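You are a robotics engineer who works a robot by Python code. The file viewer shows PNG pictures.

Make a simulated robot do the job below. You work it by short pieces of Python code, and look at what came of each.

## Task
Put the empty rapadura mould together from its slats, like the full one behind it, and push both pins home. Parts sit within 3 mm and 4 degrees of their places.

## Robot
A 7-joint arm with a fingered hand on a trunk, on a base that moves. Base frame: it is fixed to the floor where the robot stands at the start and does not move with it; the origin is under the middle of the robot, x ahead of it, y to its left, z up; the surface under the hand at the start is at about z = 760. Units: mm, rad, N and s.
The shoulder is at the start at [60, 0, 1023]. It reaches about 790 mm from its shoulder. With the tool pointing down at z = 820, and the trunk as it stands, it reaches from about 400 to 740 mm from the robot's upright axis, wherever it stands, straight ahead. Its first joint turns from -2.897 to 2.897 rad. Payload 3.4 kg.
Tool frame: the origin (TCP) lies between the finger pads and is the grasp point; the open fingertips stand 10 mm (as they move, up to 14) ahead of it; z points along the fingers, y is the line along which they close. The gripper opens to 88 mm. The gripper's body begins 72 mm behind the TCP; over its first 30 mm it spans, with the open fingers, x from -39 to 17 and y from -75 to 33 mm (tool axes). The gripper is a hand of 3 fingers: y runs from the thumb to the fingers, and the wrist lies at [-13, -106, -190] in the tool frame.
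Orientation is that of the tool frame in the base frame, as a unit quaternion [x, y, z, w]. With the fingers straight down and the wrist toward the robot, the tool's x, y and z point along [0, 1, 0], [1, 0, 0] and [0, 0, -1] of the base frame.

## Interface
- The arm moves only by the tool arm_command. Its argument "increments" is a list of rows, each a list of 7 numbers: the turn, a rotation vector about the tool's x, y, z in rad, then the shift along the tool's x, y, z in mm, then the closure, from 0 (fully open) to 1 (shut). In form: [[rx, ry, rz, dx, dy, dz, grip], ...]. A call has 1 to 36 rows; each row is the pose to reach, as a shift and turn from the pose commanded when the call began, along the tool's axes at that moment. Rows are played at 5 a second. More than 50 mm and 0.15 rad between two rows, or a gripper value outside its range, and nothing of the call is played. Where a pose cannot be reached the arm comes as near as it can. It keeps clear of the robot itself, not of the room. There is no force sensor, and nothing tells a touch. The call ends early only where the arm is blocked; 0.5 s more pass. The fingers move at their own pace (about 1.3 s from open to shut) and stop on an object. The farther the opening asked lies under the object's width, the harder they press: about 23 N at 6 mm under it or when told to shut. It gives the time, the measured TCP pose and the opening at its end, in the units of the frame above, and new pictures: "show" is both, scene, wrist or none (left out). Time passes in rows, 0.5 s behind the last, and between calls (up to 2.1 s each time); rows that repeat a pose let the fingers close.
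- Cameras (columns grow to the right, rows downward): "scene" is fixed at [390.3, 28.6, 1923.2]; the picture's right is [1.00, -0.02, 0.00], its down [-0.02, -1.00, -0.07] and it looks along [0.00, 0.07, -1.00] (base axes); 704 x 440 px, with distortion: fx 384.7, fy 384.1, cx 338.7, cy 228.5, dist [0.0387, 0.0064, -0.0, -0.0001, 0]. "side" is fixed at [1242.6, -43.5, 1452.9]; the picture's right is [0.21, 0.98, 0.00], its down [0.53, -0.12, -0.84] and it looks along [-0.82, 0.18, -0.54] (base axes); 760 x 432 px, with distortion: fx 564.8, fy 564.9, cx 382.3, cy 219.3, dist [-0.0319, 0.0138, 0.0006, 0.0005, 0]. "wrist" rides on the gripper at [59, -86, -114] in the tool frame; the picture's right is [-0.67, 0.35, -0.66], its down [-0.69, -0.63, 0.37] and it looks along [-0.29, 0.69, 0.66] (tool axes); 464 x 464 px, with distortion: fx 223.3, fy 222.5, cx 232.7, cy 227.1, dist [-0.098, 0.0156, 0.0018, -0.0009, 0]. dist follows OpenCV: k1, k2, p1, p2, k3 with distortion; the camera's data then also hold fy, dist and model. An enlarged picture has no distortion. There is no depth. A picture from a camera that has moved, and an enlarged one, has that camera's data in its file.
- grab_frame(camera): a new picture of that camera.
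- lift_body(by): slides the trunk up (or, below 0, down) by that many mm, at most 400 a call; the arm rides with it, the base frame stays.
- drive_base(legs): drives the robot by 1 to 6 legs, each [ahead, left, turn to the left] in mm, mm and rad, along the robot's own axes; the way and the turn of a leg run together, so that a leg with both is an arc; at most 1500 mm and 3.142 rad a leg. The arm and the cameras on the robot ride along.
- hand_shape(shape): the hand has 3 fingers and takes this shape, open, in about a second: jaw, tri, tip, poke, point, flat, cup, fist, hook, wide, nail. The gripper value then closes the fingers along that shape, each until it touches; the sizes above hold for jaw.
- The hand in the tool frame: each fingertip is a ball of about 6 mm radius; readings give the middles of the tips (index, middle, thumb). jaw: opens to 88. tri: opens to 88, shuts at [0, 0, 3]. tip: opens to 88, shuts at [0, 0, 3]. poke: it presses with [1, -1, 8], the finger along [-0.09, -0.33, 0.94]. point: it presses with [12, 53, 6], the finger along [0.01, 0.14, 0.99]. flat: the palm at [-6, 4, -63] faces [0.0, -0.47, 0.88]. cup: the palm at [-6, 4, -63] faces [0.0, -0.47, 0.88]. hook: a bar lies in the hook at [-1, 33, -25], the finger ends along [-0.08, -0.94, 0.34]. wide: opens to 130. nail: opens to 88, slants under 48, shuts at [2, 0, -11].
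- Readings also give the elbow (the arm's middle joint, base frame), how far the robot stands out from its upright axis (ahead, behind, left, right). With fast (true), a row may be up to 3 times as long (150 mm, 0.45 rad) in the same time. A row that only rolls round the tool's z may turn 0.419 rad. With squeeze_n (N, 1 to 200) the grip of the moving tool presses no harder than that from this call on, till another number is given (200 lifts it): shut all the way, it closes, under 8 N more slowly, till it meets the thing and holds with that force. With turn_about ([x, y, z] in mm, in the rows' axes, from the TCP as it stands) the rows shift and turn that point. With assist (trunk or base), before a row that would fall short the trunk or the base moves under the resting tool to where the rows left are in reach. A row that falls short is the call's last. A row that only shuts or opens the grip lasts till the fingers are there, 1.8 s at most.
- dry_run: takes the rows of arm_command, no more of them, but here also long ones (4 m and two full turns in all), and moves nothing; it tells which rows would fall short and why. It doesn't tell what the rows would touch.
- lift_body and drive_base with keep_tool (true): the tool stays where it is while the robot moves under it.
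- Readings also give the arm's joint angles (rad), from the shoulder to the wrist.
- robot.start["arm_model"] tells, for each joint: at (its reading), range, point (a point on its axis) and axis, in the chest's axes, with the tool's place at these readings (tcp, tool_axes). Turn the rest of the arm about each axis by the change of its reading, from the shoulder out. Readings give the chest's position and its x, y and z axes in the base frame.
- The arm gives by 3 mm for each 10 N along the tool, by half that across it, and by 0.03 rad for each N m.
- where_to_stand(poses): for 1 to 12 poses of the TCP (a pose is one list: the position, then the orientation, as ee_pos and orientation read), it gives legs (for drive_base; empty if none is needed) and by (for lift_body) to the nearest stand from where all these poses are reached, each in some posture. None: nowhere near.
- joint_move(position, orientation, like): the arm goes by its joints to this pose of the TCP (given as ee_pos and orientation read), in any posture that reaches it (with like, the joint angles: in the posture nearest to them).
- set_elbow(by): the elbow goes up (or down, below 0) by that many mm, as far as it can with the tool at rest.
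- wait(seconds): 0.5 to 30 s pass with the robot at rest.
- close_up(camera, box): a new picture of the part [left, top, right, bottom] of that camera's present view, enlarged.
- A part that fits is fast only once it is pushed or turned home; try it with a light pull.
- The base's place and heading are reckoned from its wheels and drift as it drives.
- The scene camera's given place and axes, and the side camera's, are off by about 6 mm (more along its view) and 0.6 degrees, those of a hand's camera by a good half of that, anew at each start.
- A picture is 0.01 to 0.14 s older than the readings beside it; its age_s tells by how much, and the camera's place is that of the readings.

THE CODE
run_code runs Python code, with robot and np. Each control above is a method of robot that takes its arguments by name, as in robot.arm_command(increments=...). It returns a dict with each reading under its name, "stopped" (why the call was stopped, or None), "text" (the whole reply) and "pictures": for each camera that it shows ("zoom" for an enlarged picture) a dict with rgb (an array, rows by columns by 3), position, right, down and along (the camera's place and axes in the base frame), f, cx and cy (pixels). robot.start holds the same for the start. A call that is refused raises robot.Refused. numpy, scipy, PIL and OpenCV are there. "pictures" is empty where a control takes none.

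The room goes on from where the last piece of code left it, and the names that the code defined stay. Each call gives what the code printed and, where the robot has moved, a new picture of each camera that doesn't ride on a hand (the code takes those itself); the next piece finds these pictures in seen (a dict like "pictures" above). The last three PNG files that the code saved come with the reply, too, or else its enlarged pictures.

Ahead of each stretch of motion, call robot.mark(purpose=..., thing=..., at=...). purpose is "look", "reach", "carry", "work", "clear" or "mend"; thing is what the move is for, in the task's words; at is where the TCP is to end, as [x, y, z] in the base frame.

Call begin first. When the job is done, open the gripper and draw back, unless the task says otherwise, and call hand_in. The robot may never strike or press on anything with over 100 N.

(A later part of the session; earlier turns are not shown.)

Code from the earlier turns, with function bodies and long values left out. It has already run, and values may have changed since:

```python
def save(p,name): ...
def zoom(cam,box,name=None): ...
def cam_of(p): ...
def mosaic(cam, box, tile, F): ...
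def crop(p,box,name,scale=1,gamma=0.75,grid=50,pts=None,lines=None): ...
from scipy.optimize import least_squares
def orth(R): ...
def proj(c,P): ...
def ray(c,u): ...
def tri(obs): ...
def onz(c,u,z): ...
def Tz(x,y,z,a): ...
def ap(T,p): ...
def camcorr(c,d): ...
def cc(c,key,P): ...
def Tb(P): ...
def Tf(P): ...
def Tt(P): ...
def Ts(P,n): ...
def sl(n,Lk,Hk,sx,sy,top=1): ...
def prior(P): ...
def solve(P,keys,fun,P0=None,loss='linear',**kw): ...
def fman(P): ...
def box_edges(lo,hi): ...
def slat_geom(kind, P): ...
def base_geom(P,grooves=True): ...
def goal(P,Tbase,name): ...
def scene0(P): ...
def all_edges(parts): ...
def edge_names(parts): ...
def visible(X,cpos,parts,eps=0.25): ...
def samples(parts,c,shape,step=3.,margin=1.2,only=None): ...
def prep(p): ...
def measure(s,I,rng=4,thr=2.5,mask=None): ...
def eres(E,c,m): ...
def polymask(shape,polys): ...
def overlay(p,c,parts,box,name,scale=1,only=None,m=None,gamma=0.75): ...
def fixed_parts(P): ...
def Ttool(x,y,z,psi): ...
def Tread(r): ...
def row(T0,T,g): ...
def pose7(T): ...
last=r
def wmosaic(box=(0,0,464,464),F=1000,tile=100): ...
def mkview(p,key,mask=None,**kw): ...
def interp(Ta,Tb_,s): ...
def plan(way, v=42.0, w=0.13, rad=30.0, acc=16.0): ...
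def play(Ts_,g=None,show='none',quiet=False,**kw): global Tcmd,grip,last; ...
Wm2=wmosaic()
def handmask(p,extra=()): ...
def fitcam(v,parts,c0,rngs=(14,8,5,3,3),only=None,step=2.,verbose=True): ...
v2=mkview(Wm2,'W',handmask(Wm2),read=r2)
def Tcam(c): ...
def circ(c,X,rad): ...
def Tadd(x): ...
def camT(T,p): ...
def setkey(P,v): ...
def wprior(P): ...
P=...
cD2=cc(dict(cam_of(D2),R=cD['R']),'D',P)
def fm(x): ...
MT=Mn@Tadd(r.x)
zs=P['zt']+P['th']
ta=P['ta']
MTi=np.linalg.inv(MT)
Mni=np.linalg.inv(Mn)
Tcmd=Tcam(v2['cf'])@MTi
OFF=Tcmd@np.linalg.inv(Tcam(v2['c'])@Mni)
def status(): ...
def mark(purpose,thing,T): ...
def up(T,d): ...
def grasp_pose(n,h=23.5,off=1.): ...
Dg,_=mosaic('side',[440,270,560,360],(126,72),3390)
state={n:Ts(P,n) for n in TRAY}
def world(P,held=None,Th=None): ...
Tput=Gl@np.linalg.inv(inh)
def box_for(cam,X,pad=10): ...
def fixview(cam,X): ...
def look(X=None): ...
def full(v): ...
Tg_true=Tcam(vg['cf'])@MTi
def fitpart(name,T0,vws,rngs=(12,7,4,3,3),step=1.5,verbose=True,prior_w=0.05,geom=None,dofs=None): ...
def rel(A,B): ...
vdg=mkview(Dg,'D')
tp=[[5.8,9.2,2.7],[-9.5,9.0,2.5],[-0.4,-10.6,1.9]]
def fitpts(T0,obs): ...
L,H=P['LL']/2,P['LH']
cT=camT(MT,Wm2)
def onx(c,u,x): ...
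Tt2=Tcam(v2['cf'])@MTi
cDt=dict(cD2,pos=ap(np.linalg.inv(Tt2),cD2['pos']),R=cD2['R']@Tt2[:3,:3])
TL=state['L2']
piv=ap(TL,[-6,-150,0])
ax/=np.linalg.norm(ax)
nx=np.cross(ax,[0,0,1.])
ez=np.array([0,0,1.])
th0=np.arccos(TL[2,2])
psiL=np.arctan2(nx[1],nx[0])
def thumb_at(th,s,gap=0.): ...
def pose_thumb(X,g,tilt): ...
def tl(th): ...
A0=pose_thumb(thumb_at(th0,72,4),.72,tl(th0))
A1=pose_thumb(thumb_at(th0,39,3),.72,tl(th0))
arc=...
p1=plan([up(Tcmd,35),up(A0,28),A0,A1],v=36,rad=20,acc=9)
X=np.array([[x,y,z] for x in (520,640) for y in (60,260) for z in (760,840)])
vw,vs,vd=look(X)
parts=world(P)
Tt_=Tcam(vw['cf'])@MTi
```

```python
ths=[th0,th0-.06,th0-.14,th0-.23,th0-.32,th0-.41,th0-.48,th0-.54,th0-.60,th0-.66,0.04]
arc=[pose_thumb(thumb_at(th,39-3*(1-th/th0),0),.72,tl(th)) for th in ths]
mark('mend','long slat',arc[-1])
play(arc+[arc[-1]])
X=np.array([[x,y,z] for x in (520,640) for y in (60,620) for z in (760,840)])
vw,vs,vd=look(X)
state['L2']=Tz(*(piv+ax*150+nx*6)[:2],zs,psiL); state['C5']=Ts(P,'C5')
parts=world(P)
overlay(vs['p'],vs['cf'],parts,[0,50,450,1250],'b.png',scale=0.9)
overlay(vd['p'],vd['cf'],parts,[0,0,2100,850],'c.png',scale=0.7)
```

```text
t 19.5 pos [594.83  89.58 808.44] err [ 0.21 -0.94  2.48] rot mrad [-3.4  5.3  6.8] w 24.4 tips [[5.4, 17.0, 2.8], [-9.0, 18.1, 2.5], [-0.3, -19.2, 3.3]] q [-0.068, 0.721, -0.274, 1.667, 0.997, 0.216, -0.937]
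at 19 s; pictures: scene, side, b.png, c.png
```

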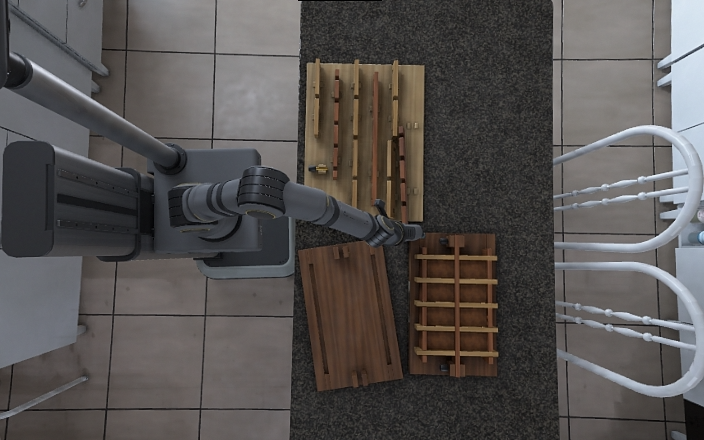

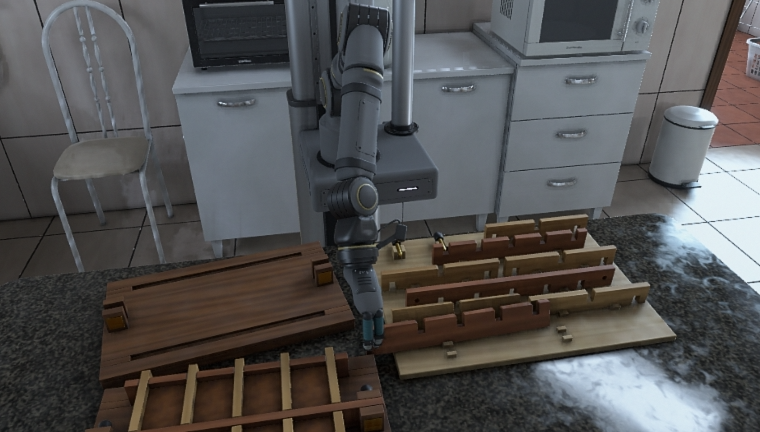

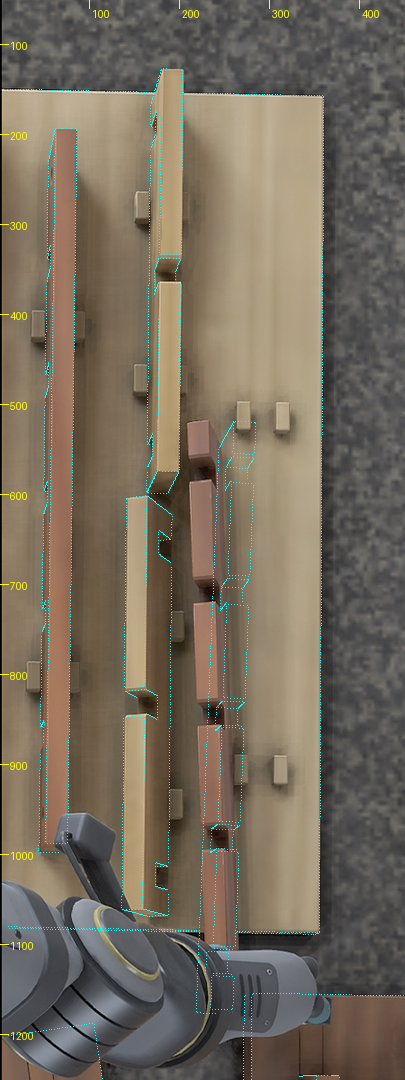

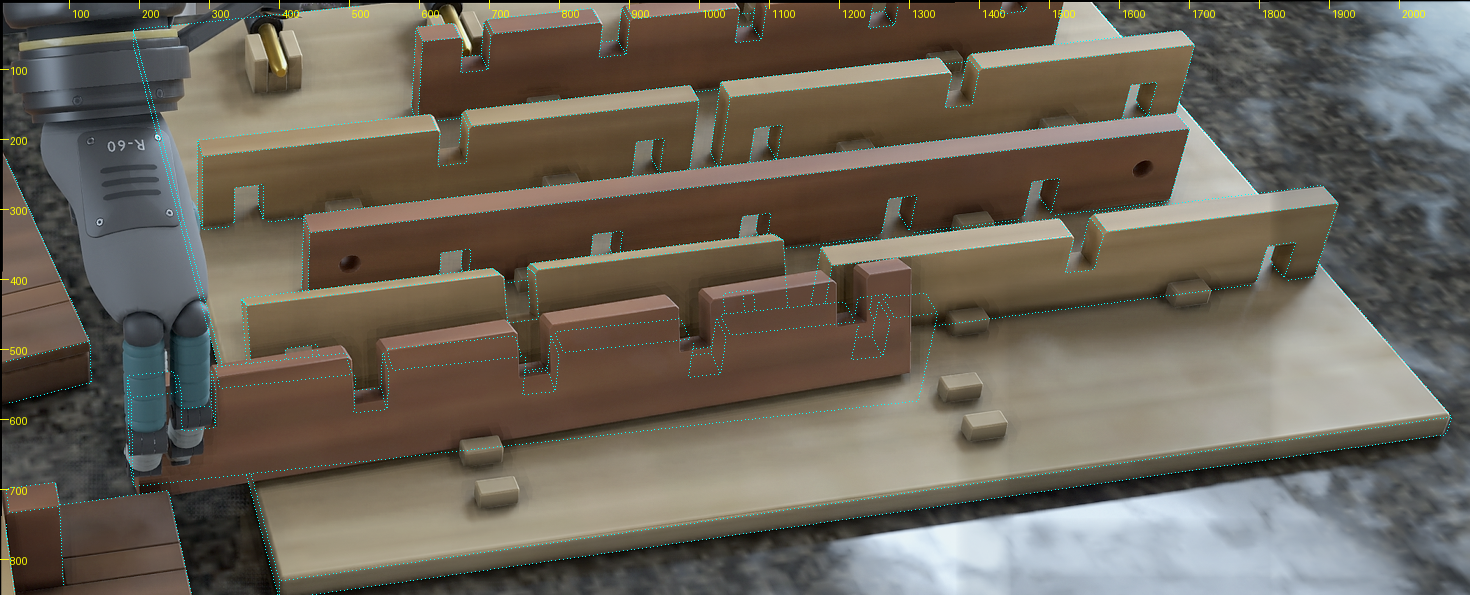

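```python
TL=fitpts(state['L2'],[(vd,[6,L,0],np.array([909,373])/.7),(vd,[6,L,H],np.array([910,278])/.7),(vd,[-6,L,H],np.array([898,259])/.7),(vd,[6,-L,0],np.array([140,495])/.7),
 (vd,[6,-76,H],np.array([349,360])/.7),(vs,[6,L,H],np.array([209,421])/.9),(vs,[-6,L,H],np.array([187,421])/.9),(vs,[6,-76,H],np.array([224,848])/.9)])
state['L2']=TL
parts=world(P)
vw['cf'],_=fitcam(vw,[p for p in parts if p[0]!='L2'],vw['cf'],rngs=(14,8,5,3,3))
for n in ('L2','C4','C5','L2'):
    state[n]=fitpart(n,state[n],[vs,vd,vw] if n!='C5' else [vs,vd],rngs=(7,4,3,3)); print(n,rel(Ts(P,n),state[n]),state[n][:3,3])
parts=world(P)
Tt_=Tcam(vw['cf'])@MTi; print('true-cmd',rel(Tcmd,Tt_)); print('tips in slat',ap(np.linalg.inv(state['L2'])@Tt_,last['fingertips']))
print(ap(state['L2'],[[sx*6,sy*L,z] for sy in (-1,1) for z in (0,H) for sx in (-1,1)])-[0,0,zs])
overlay(vw['p'],vw['cf'],parts,[0,0,2000,2300],'a.png',scale=0.5)
overlay(vs['p'],vs['cf'],parts,[80,450,400,1200],'b.png',scale=1.5)
overlay(vd['p'],vd['cf'],parts,[120,300,1500,800],'c.png',scale=1.1)
```

```text
res [ 2.2 -4.  17.5 -6.  14.4 -1.2 16.7 -5.6 17.4 -1.9 -5.7 39.  -5.9 40.6 -5.2 41.4]
n 1204 med 0.58 dpos(cam) [0.6  0.27 0.05] dpos(world) [ 0.03 -0.6   0.26]
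L2 fit [(535, np.float64(0.59)), (569, np.float64(0.52)), (159, np.float64(0.6))]
L2 [ -24.1   -71.57    0.97    4.99 -268.34   42.33] [598.78 245.22 767.73]
C4 fit [(505, np.float64(0.36)), (364, np.float64(0.22)), (152, np.float64(0.4))]
C4 [   2.37    0.17    3.31    0.84 -476.75   -0.15] [567.1  247.96 770.07]
C5 fit [(463, np.float64(0.27)), (478, np.float64(0.37))]
C5 [ 0.51 -0.01 -0.06  0.09 -8.61 -3.05] [575.14 488.59 766.7 ]
L2 fit [(537, np.float64(0.59)), (569, np.float64(0.52)), (157, np.float64(0.6))]
L2 [ -24.11  -71.56    0.96    4.98 -268.23   42.31] [598.78 245.23 767.73]
true-cmd [-0.26  0.89 -1.57  3.77 -3.96 -7.31]
tips in slat [[  23.09 -150.82   31.82]
 [  23.31 -165.26   32.11]
 [ -12.2  -154.1    41.17]]
[[593.2   84.84  -0.51]
 [604.77  84.86   2.67]
 [580.69  84.86  44.99]
 [592.26  84.87  48.17]
 [592.78 405.61  -0.74]
 [604.35 405.63   2.44]
 [580.28 405.63  44.76]
 [591.85 405.65  47.94]]
at 19 s; pictures: a.png, b.png, c.png
```

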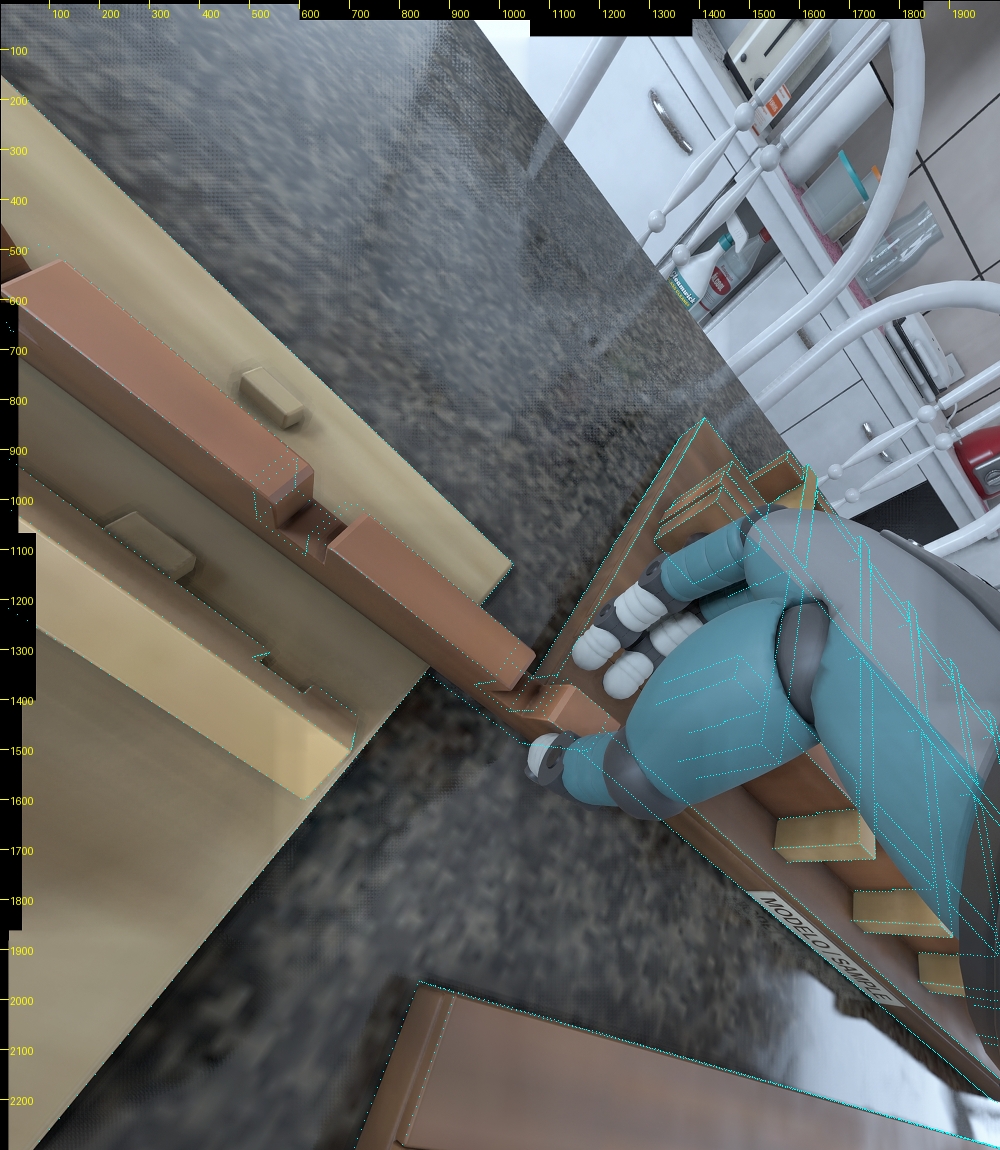

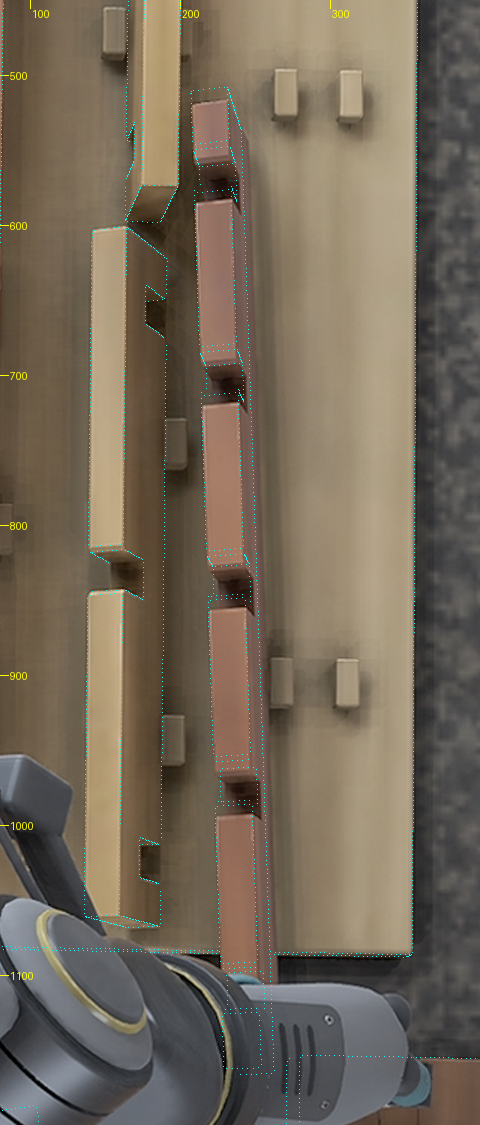

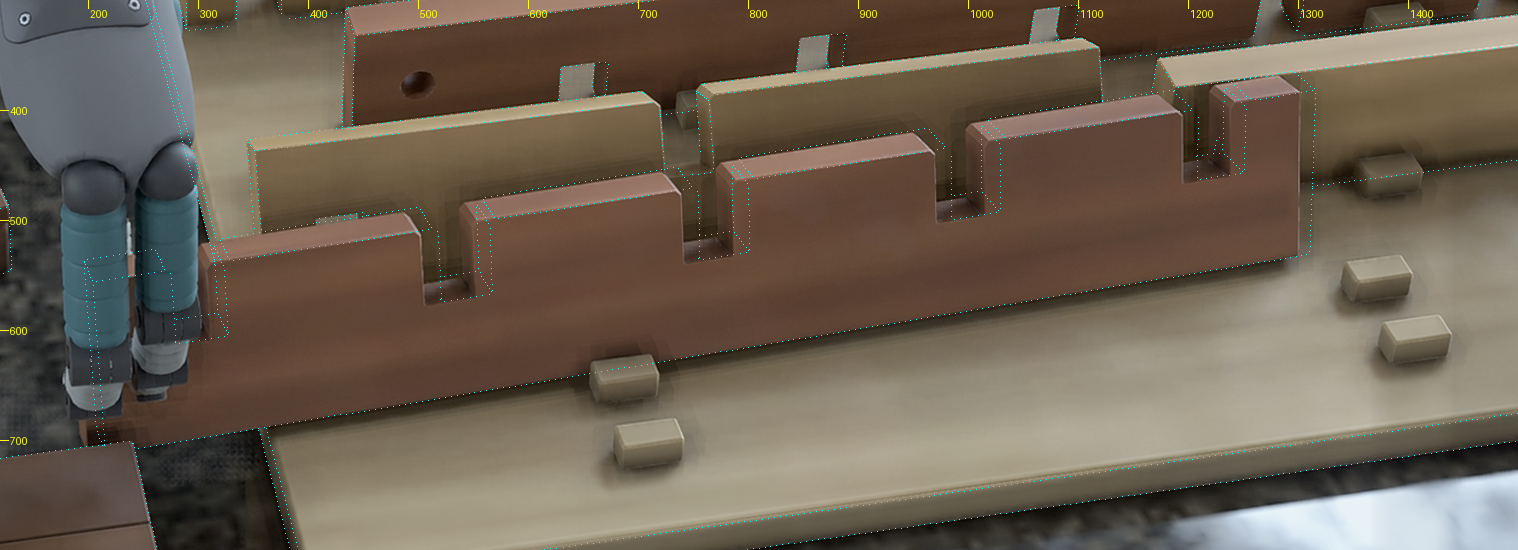

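```python
def sh(T,d):
    T=T.copy(); T[:3,3]+=d; return T
path=[sh(Tcmd,[d,0,d*0.12]) for d in (1.5,3,4.5,6,7.5,7.5)]
mark('mend','long slat',path[-1]); play(path)
vw,vs,vd=look(X)
state['L2']=Tz(599,240.7,zs,0.0)
parts=world(P)
vw['cf'],_=fitcam(vw,[p for p in parts if p[0]!='L2'],vw['cf'],rngs=(14,8,5,3,3))
n='L2'; state[n]=fitpart(n,state[n],[vs,vd,vw],rngs=(12,7,4,3,3)); print(n,rel(Ts(P,n),state[n]),state[n][:3,3])
parts=world(P)
Tt_=Tcam(vw['cf'])@MTi; print('true-cmd',rel(Tcmd,Tt_)); print('tips in slat',ap(np.linalg.inv(state['L2'])@Tt_,last['fingertips']))
overlay(vs['p'],vs['cf'],parts,[80,450,400,1200],'b.png',scale=1.5)
overlay(vd['p'],vd['cf'],parts,[120,300,1500,800],'c.png',scale=1.1)
```

```text
t 20.8 pos [602.13  89.67 808.43] err [ 0.01 -0.85  1.57] rot mrad [-6.2  5.4  4. ] w 24.4 tips [[5.4, 17.0, 2.8], [-9.0, 18.1, 2.5], [-0.3, -19.2, 3.3]] q [-0.091, 0.745, -0.304, 1.627, 0.979, 0.241, -0.901]
n 1302 med 0.51 dpos(cam) [-0.12  0.14  0.2 ] dpos(world) [ 0.   -0.07 -0.26]
L2 fit [(709, np.float64(0.36)), (736, np.float64(0.6)), (377, np.float64(0.68))]
L2 [-22.2  -75.94  -0.12  -0.35 -10.76  41.23] [600.5  240.79 766.65]
true-cmd [-0.49  0.9  -1.42  4.23 -4.15 -7.05]
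tips in slat [[  20.2  -146.58   38.44]
 [  20.36 -161.02   38.78]
 [ -16.3  -149.9    38.51]]
at 21 s; pictures: scene, side, b.png, c.png
```

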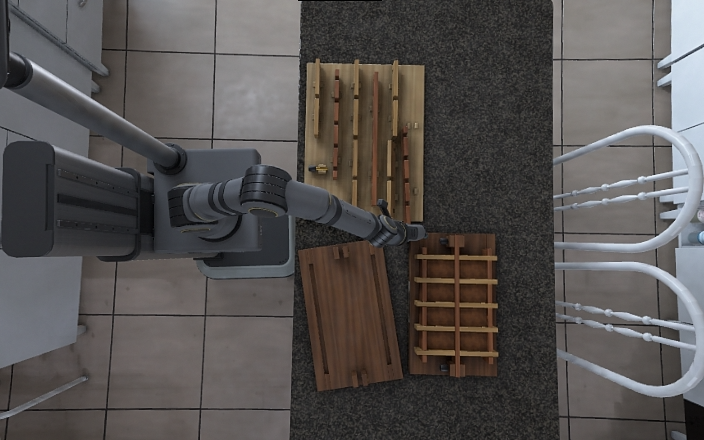

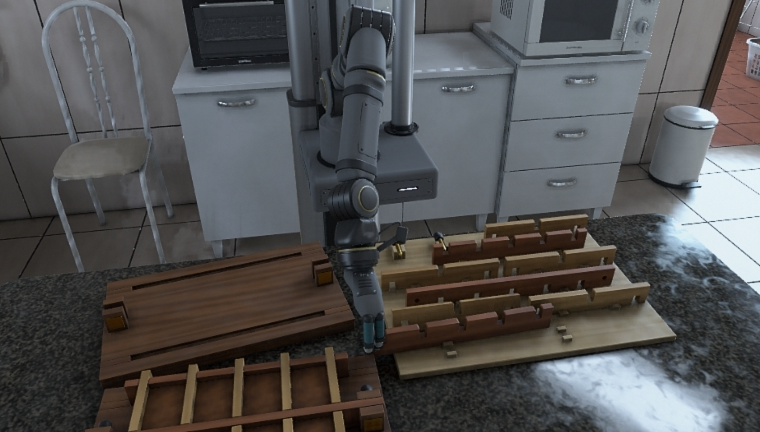

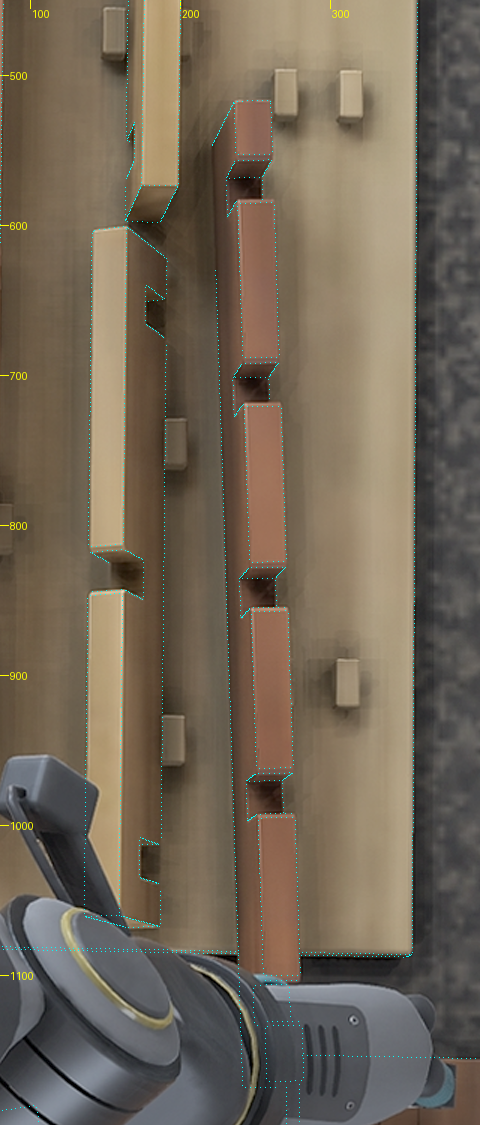

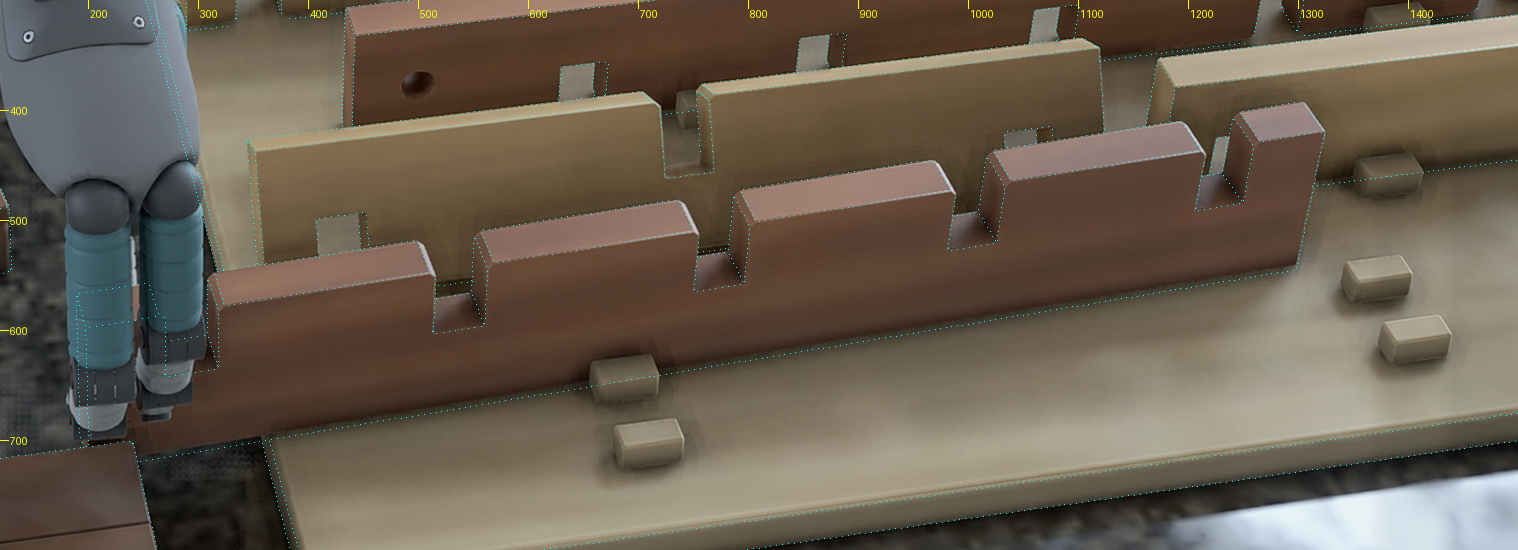

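```python
def flat(T):
    return Tz(T[0,3],T[1,3],zs,np.arctan2(-T[0,1],T[1,1]))
def grasp_pose(n,h=28.,off=-16.):
    T=flat(state[n]); X=ap(T,[0,off,h]); return Ttool(*X,np.arctan2(-T[0,1],T[1,1]))
Tg=sh(grasp_pose('L2',28,-16),[-0.3,0,-1])
mark('mend','long slat',Tg)
path=plan([up(Tcmd,32),up(Tg,45),Tg],v=34,rad=22,acc=9)
play(path,g=np.r_[.72,.66,[.6]*(len(path)-2)])
play([Tg],g=1.0,squeeze_n=9)
def wlook(box=(0,0,390,464),skip=()):
    p=wmosaic(box); v=mkview(p,'W',handmask(p))
    c0=camT(OFF@Tcam(v['c'])@Mni@MT,p)
    parts=world(P); only=[q[0] for q in parts if q[0] not in skip]
    v['cf'],_=fitcam(v,parts,c0,rngs=(14,8,5,3,3),only=only); v['T']=Tcam(v['cf'])@MTi
    print('true-cmd',rel(Tcmd,v['T'])); return v
vw=wlook(skip=['L2'])
state['L2']=fitpart('L2',state['L2'],[vw]); inh=np.linalg.inv(vw['T'])@state['L2']
print('slat vs level',rel(flat(state['L2']),state['L2'])); print('tips in slat',ap(np.linalg.inv(inh),last['fingertips']))
overlay(vw['p'],vw['cf'],world(P),[0,0,2000,2300],'a.png',scale=0.5)
```

```text
t 23.1 pos [600.4  223.98 794.62] err [ 0.2  -0.81  0.86] rot mrad [-6.4  2.3  3.5] w 33.4 tips [[6.5, 22.1, 2.2], [-9.2, 22.8, 2.6], [0.1, -24.0, 3.3]] q [-0.464, 0.798, -0.412, 1.635, 0.843, 0.173, -0.536]
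t 25.5 pos [600.4  223.88 794.82] err [ 0.2  -0.91  1.06] rot mrad [-9.2  2.3  3.5] w 6.8 tips [[5.1, 9.7, 3.5], [-8.6, 9.3, 3.9], [0.5, -10.2, 3.1]] q [-0.464, 0.796, -0.412, 1.635, 0.843, 0.173, -0.538]
n 733 med 0.75 dpos(cam) [-1.63  1.47  0.45] dpos(world) [-1.19 -0.06 -1.9 ]
true-cmd [  0.03  -0.28   0.41  -9.27 -11.26  -1.86]
L2 fit [(510, np.float64(0.58))]
slat vs level [ 0.    0.   -0.43 -3.01  6.45 -0.01]
tips in slat [[  9.49 -10.64  23.58]
 [  9.21 -24.35  23.29]
 [-10.38 -15.42  23.71]]
at 26 s; pictures: scene, side, a.png
```

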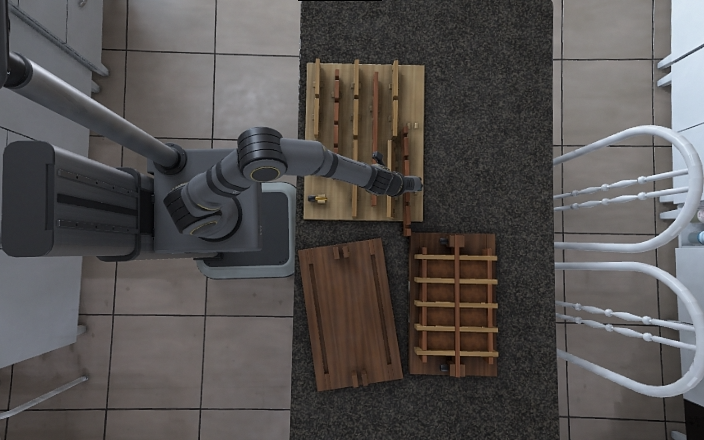

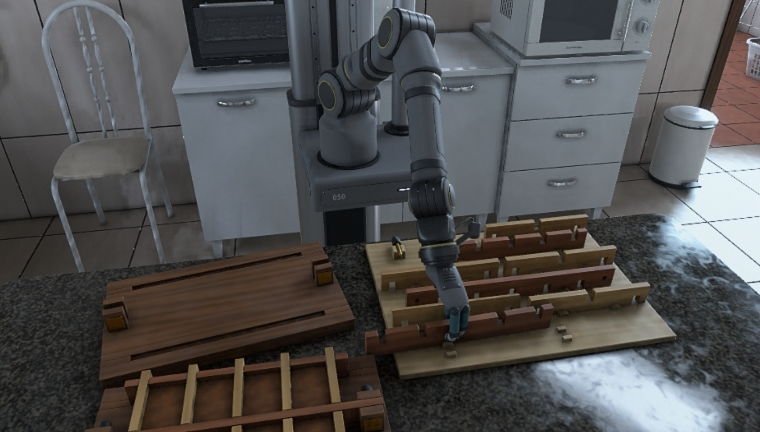

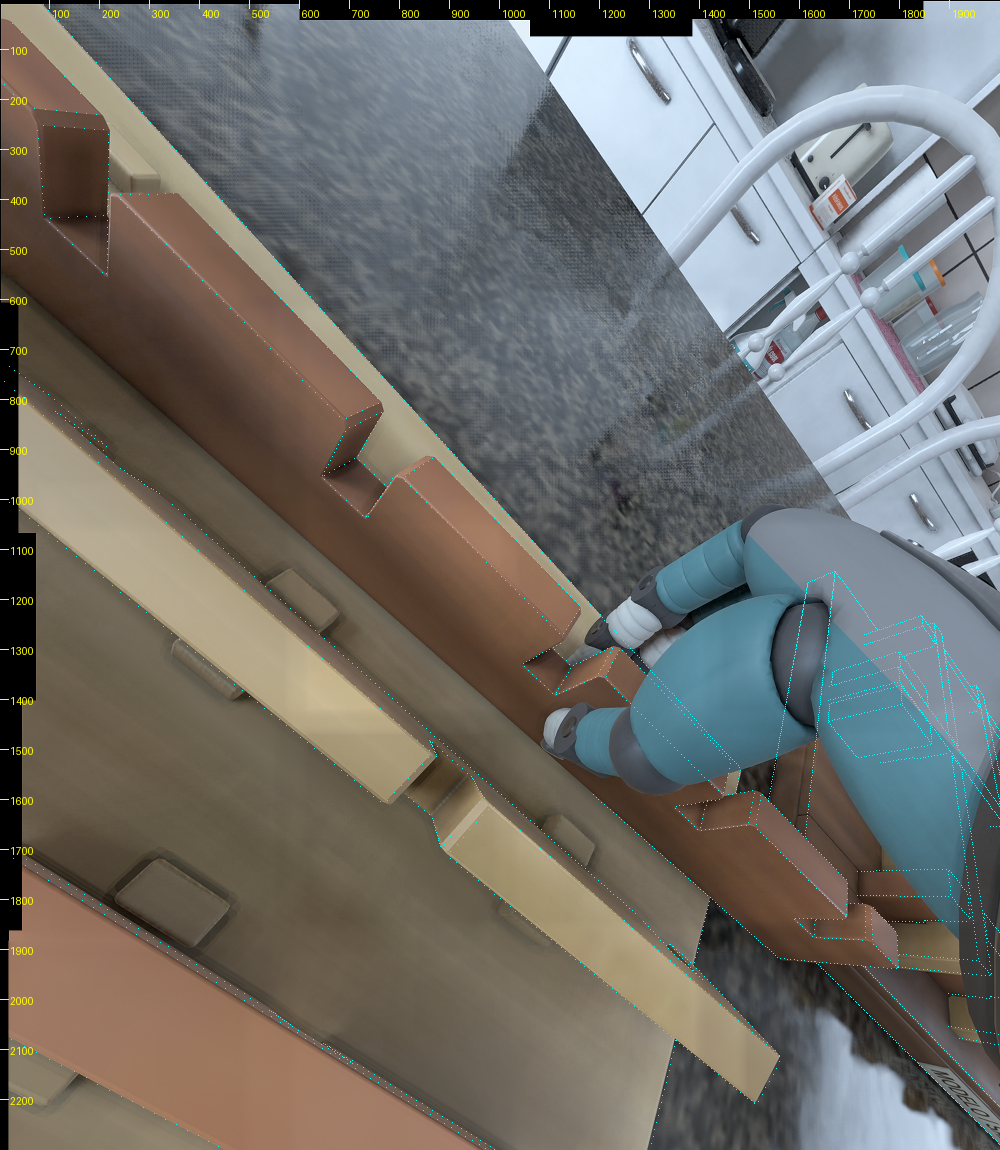

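```python
held='L2'; inh0=inh.copy()
mark('carry','long slat',Tput)
play([up(Tcmd,3),up(Tcmd,8)])
def inhand(v,guess,name=None,rngs=(14,8,5,3,3)):
    name=name or held
    T=fitpart(name,v['T']@guess,[v],rngs=rngs); state[name]=T
    print('slat vs level',rel(flat(T),T)); h=np.linalg.inv(v['T'])@T
    print('in-hand change',rel(guess,h),'tips in slat',ap(np.linalg.inv(h),last['fingertips']).round(1).tolist()); return h
state['L2']=up(state['L2'],8)
vw=wlook(skip=['L2']); inh=inhand(vw,inh0,rngs=(30,20,14,8,5,3,3))
overlay(vw['p'],vw['cf'],world(P),[0,0,2000,2300],'a.png',scale=0.5)
vd=fixview('side',np.array([[x,y,z] for x in (560,640) for y in (60,420) for z in (760,840)]))
overlay(vd['p'],vd['cf'],world(P),[0,0,1500,800],'c.png',scale=1)
```

```text
t 26.5 pos [599.   223.08 802.52] err [-1.2  -1.71  0.76] rot mrad [-9.2  2.3  3.5] w 6.7 tips [[5.1, 9.7, 3.5], [-9.4, 8.5, 3.5], [0.3, -9.7, 2.7]] q [-0.48, 0.78, -0.436, 1.639, 0.833, 0.192, -0.524]
n 515 med 0.68 dpos(cam) [-3.28  3.07  0.43] dpos(world) [-2.78 -0.08 -3.55]
true-cmd [ -1.46  -0.61   1.19 -18.66 -14.18  -0.16]
L2 fit [(623, np.float64(0.54))]
slat vs level [  0.     0.     5.86 -44.83 -16.9    0.38]
in-hand change [  1.31  -0.82  -0.89 -39.59 -12.38 -60.18] tips in slat [[9.1, -10.3, 24.0], [8.9, -24.8, 23.5], [-9.9, -16.4, 24.5]]
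at 27 s; pictures: scene, side, a.png, c.png
```

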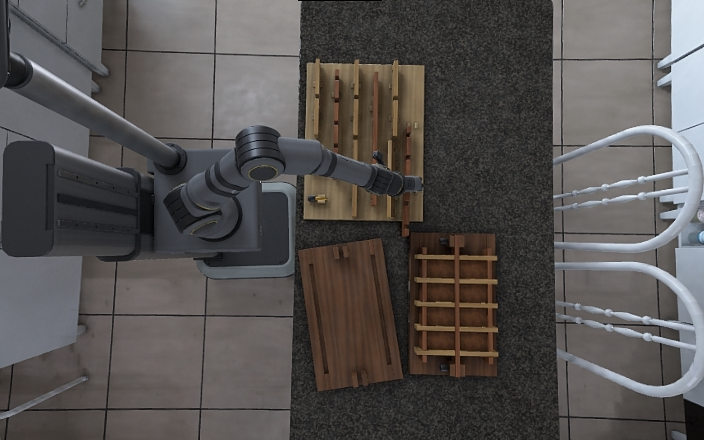

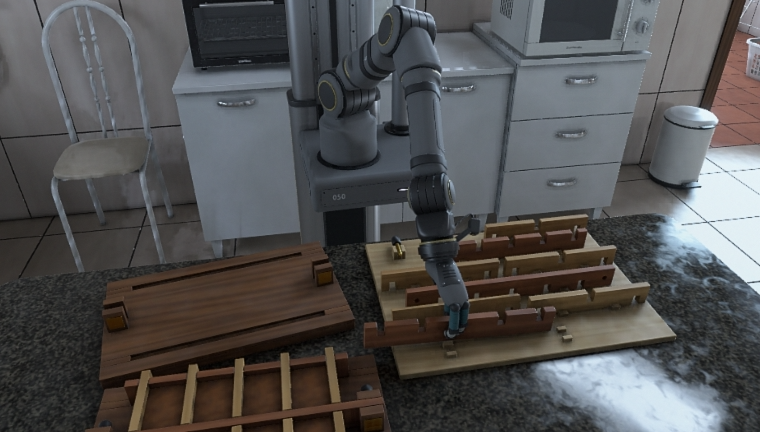

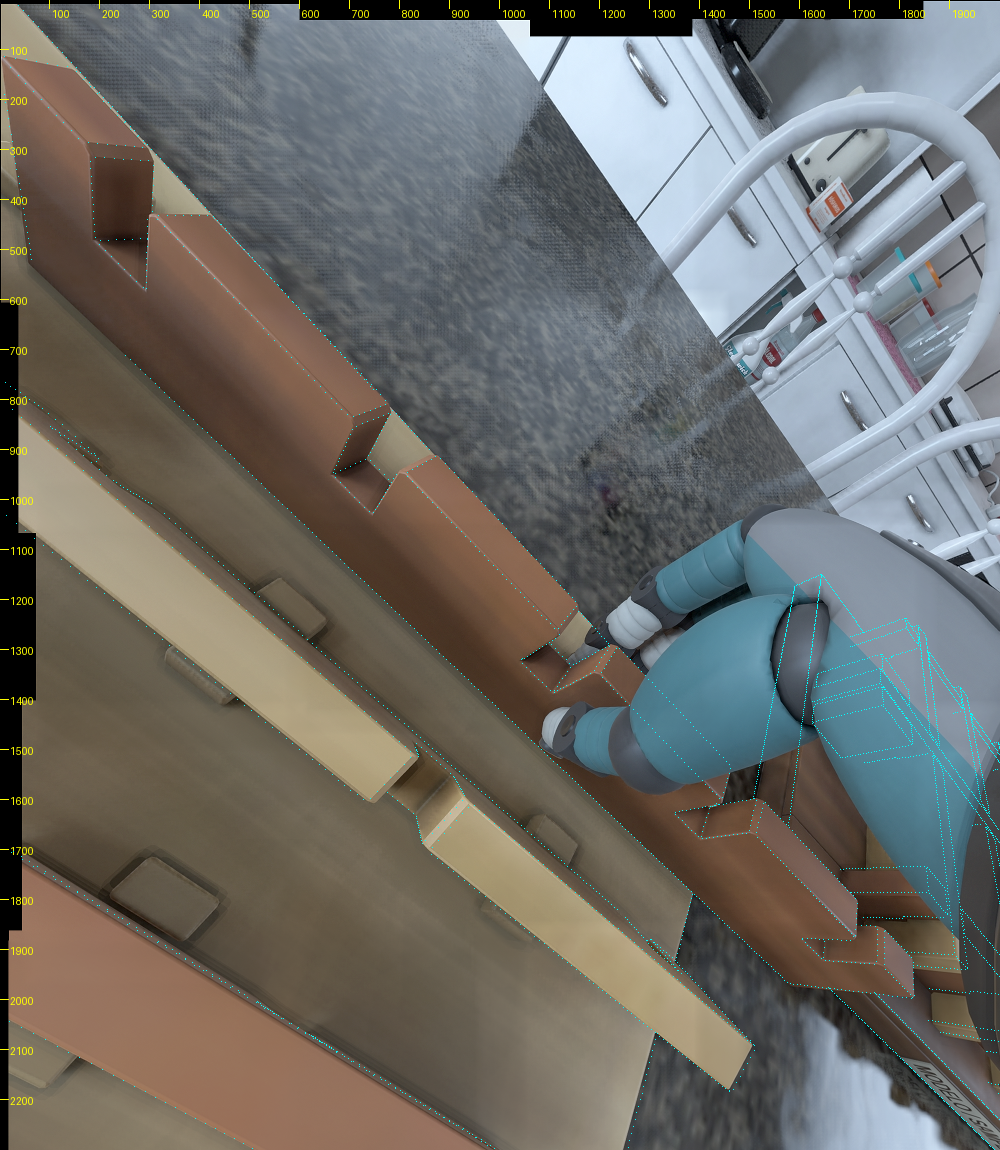

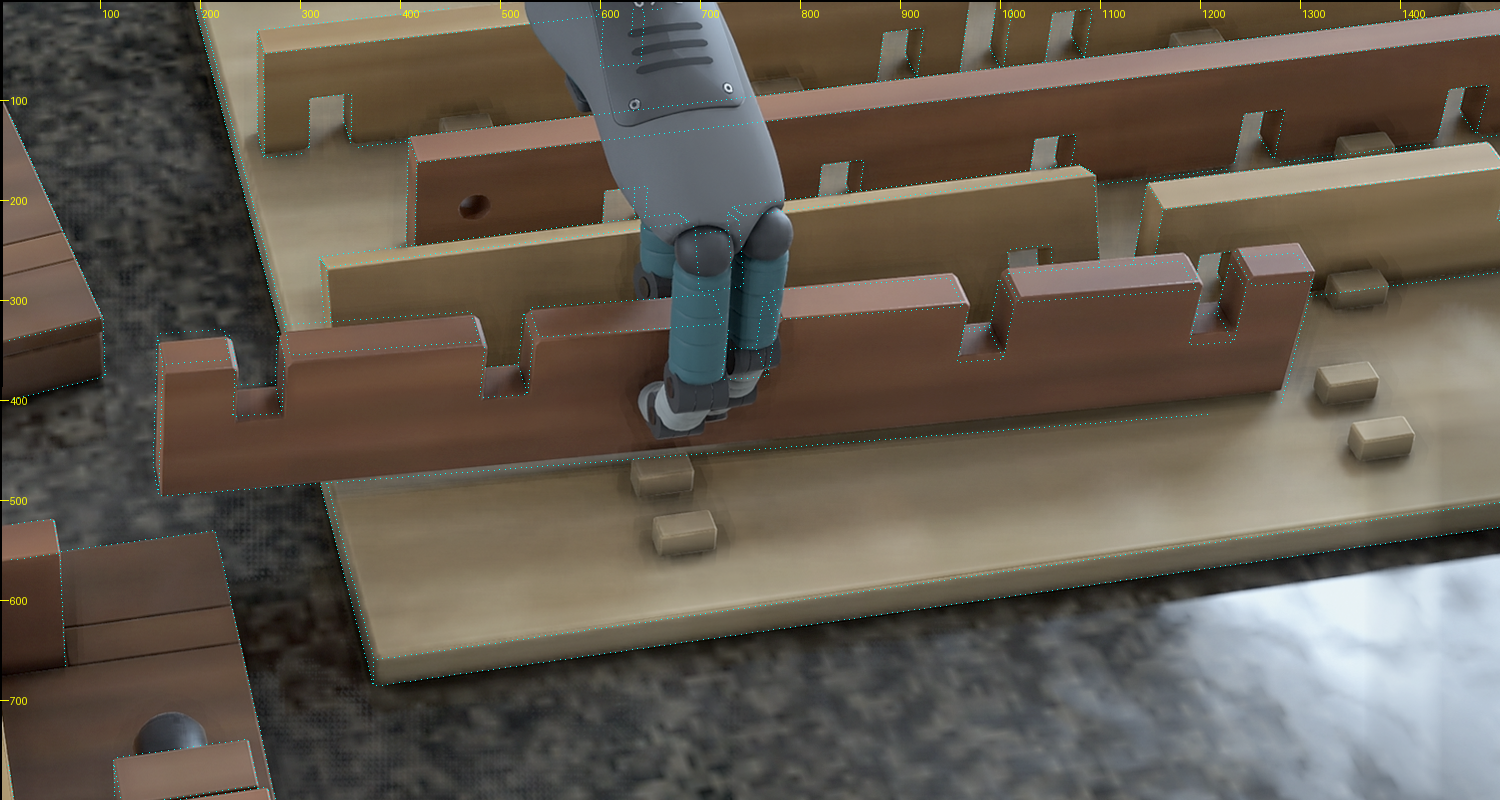

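```python
XL=np.array([[x,y,z] for x in (560,640) for y in (60,420) for z in (760,860)])
vs=fixview('scene',XL)
T=fitpart('L2',state['L2'],[vs,vd]); print(rel(flat(T),T),T[:3,3],'ends',ap(T,[[0,-L,0],[0,L,0]])-[0,0,zs])
play([up(Tcmd,4),up(Tcmd,10)])
vs=fixview('scene',XL); vd=fixview('side',XL)
T=fitpart('L2',up(T,10),[vs,vd],rngs=(30,20,12,7,4,3)); print(rel(flat(T),T),T[:3,3],'ends',ap(T,[[0,-L,0],[0,L,0]])-[0,0,zs]); state['L2']=T
overlay(vd['p'],vd['cf'],world(P),[0,0,1500,800],'c.png',scale=1)
```

```text
L2 fit [(714, np.float64(0.28)), (676, np.float64(0.42))]
[  0.     0.     6.91 -34.08  24.46  -0.42] [600.3  238.89 773.68] ends [[591.1   78.86  12.38]
 [609.49 398.92   1.45]]
t 27.3 pos [600.51 224.47 812.92] err [ 0.31 -0.32  1.16] rot mrad [-9.2  2.3  0.7] w 6.7 tips [[5.1, 9.7, 3.5], [-9.4, 8.5, 3.5], [0.3, -9.7, 2.7]] q [-0.504, 0.766, -0.471, 1.637, 0.819, 0.218, -0.499]
L2 fit [(692, np.float64(1.07)), (814, np.float64(0.65))]
[  0.    -0.    17.17 -40.65  48.17  -0.98] [600.38 238.82 783.93] ends [[588.9   78.98  23.69]
 [611.85 398.66  10.65]]
at 27 s; pictures: scene, side, c.png
```

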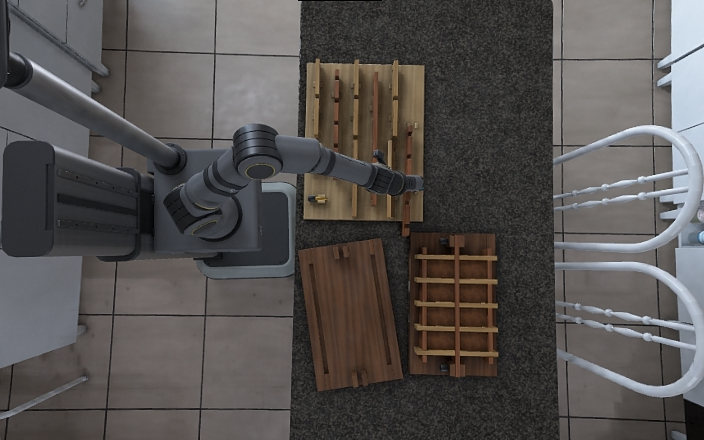

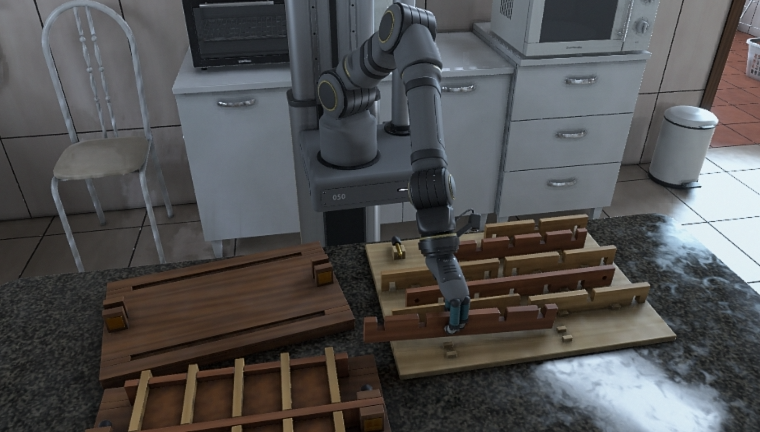

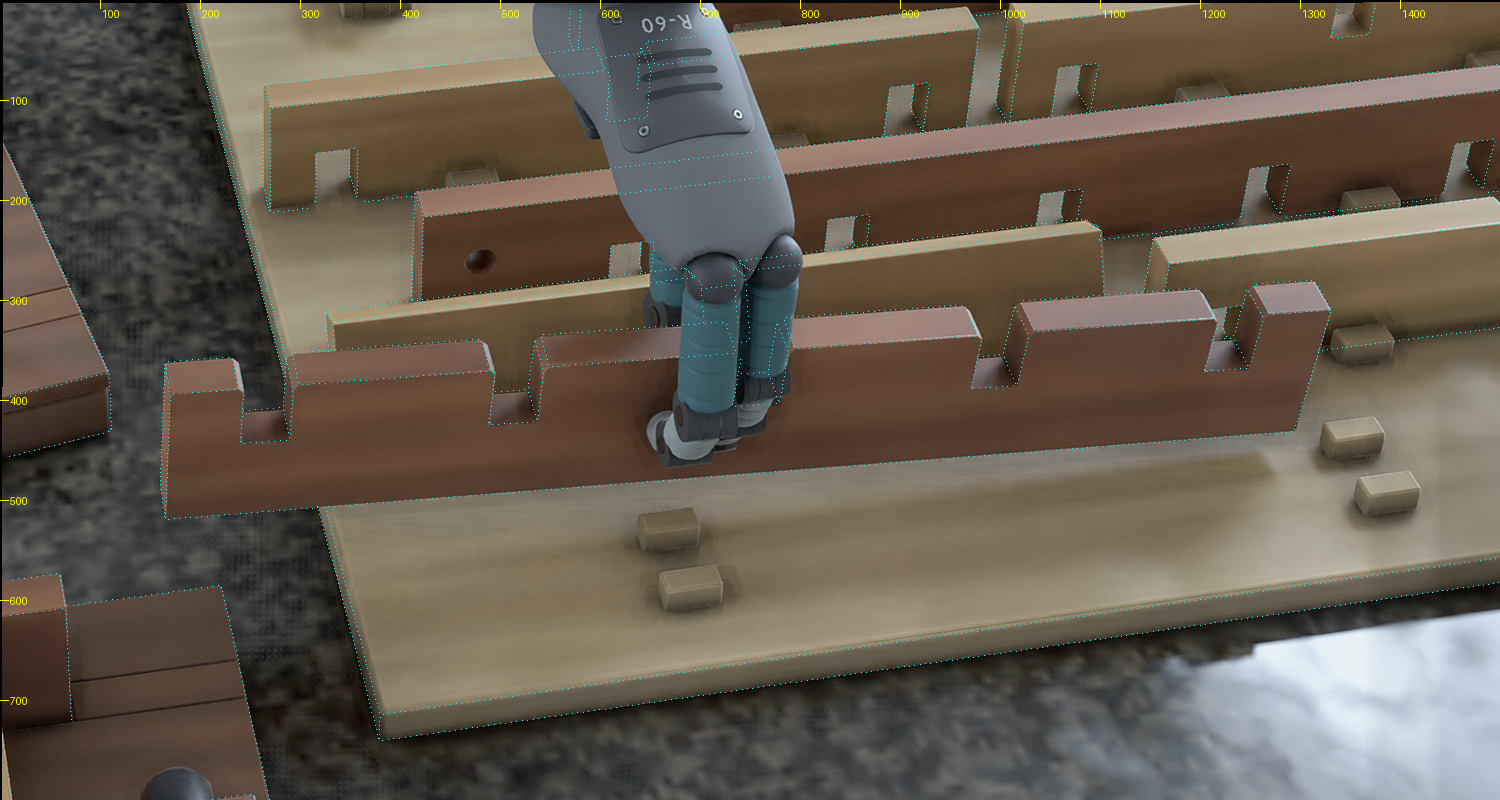

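```python
vs=fixview('scene',XL); vd=fixview('side',XL)
T=fitpart('L2',state['L2'],[vs,vd],rngs=(12,7,4,3)); print(rel(flat(T),T),T[:3,3],'ends',ap(T,[[0,-L,0],[0,L,0]])-[0,0,zs]); state['L2']=T
q=robot.grab_frame(camera='side'); print(q['text'])
```

```text
L2 fit [(692, np.float64(1.08)), (812, np.float64(0.66))]
[  0.     0.    17.17 -40.64  48.16  -0.98] [600.38 238.82 783.94] ends [[588.91  78.97  23.69]
 [611.86 398.66  10.66]]
taken
at 27 s; pictures: 516_zoom.png, 517_zoom.png, 518_zoom.png
```

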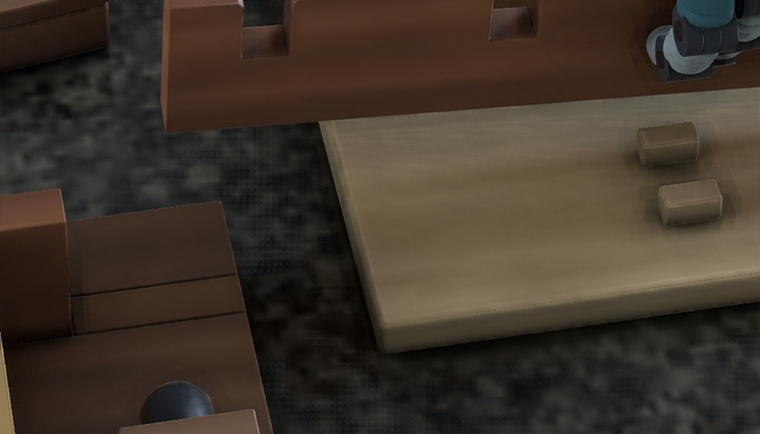

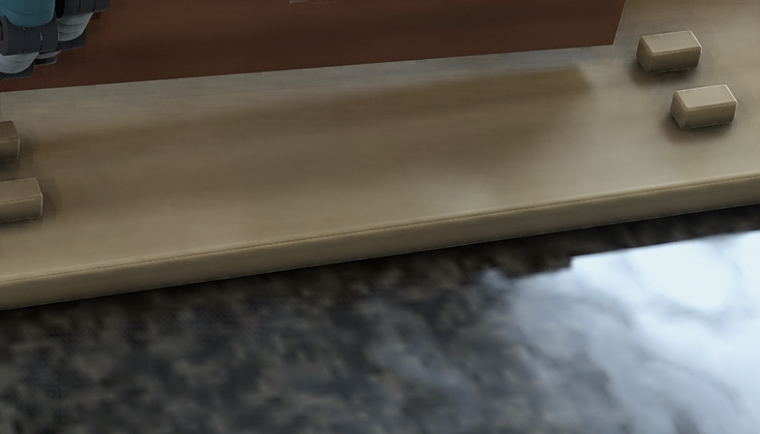

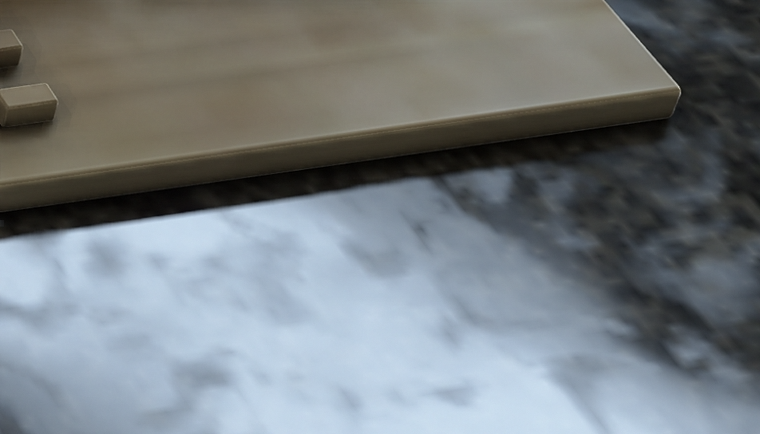

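```python
Th=state['L2']; inh=np.linalg.inv(Tcmd)@Th
Tw=up(flat(Th),66)@np.linalg.inv(inh)
play(plan([Tw],v=20,acc=8))
XL[:,2]+=30
vs=fixview('scene',XL); vd=fixview('side',XL)
T=fitpart('L2',Tcmd@inh,[vs,vd],rngs=(30,20,12,7,4,3)); print(rel(flat(T),T),T[:3,3],'ends',ap(T,[[0,-L,0],[0,L,0]])-[0,0,zs]); state['L2']=T
print('change',rel(inh,np.linalg.inv(Tcmd)@T))
overlay(vd['p'],vd['cf'],world(P),[0,0,1500,800],'c.png',scale=1)
```

```text
t 28.8 pos [597.85 223.24 861.02] err [-0.96 -0.52  1.02] rot mrad [-3.9  8.  -0.3] w 6.3 tips [[5.1, 9.7, 3.5], [-9.9, 8.7, 2.7], [0.3, -10.2, 2.7]] q [-0.522, 0.634, -0.497, 1.698, 0.827, 0.243, -0.527]
L2 fit [(688, np.float64(0.82)), (768, np.float64(0.87))]
[ 0.    0.   66.5  -4.9   6.59 -0.02] [599.77 238.99 833.27] ends [[587.32  79.09  67.29]
 [612.23 398.89  65.72]]
change [-0.62  0.13  0.5  -4.88  6.61 -6.08]
at 29 s; pictures: scene, side, c.png
```

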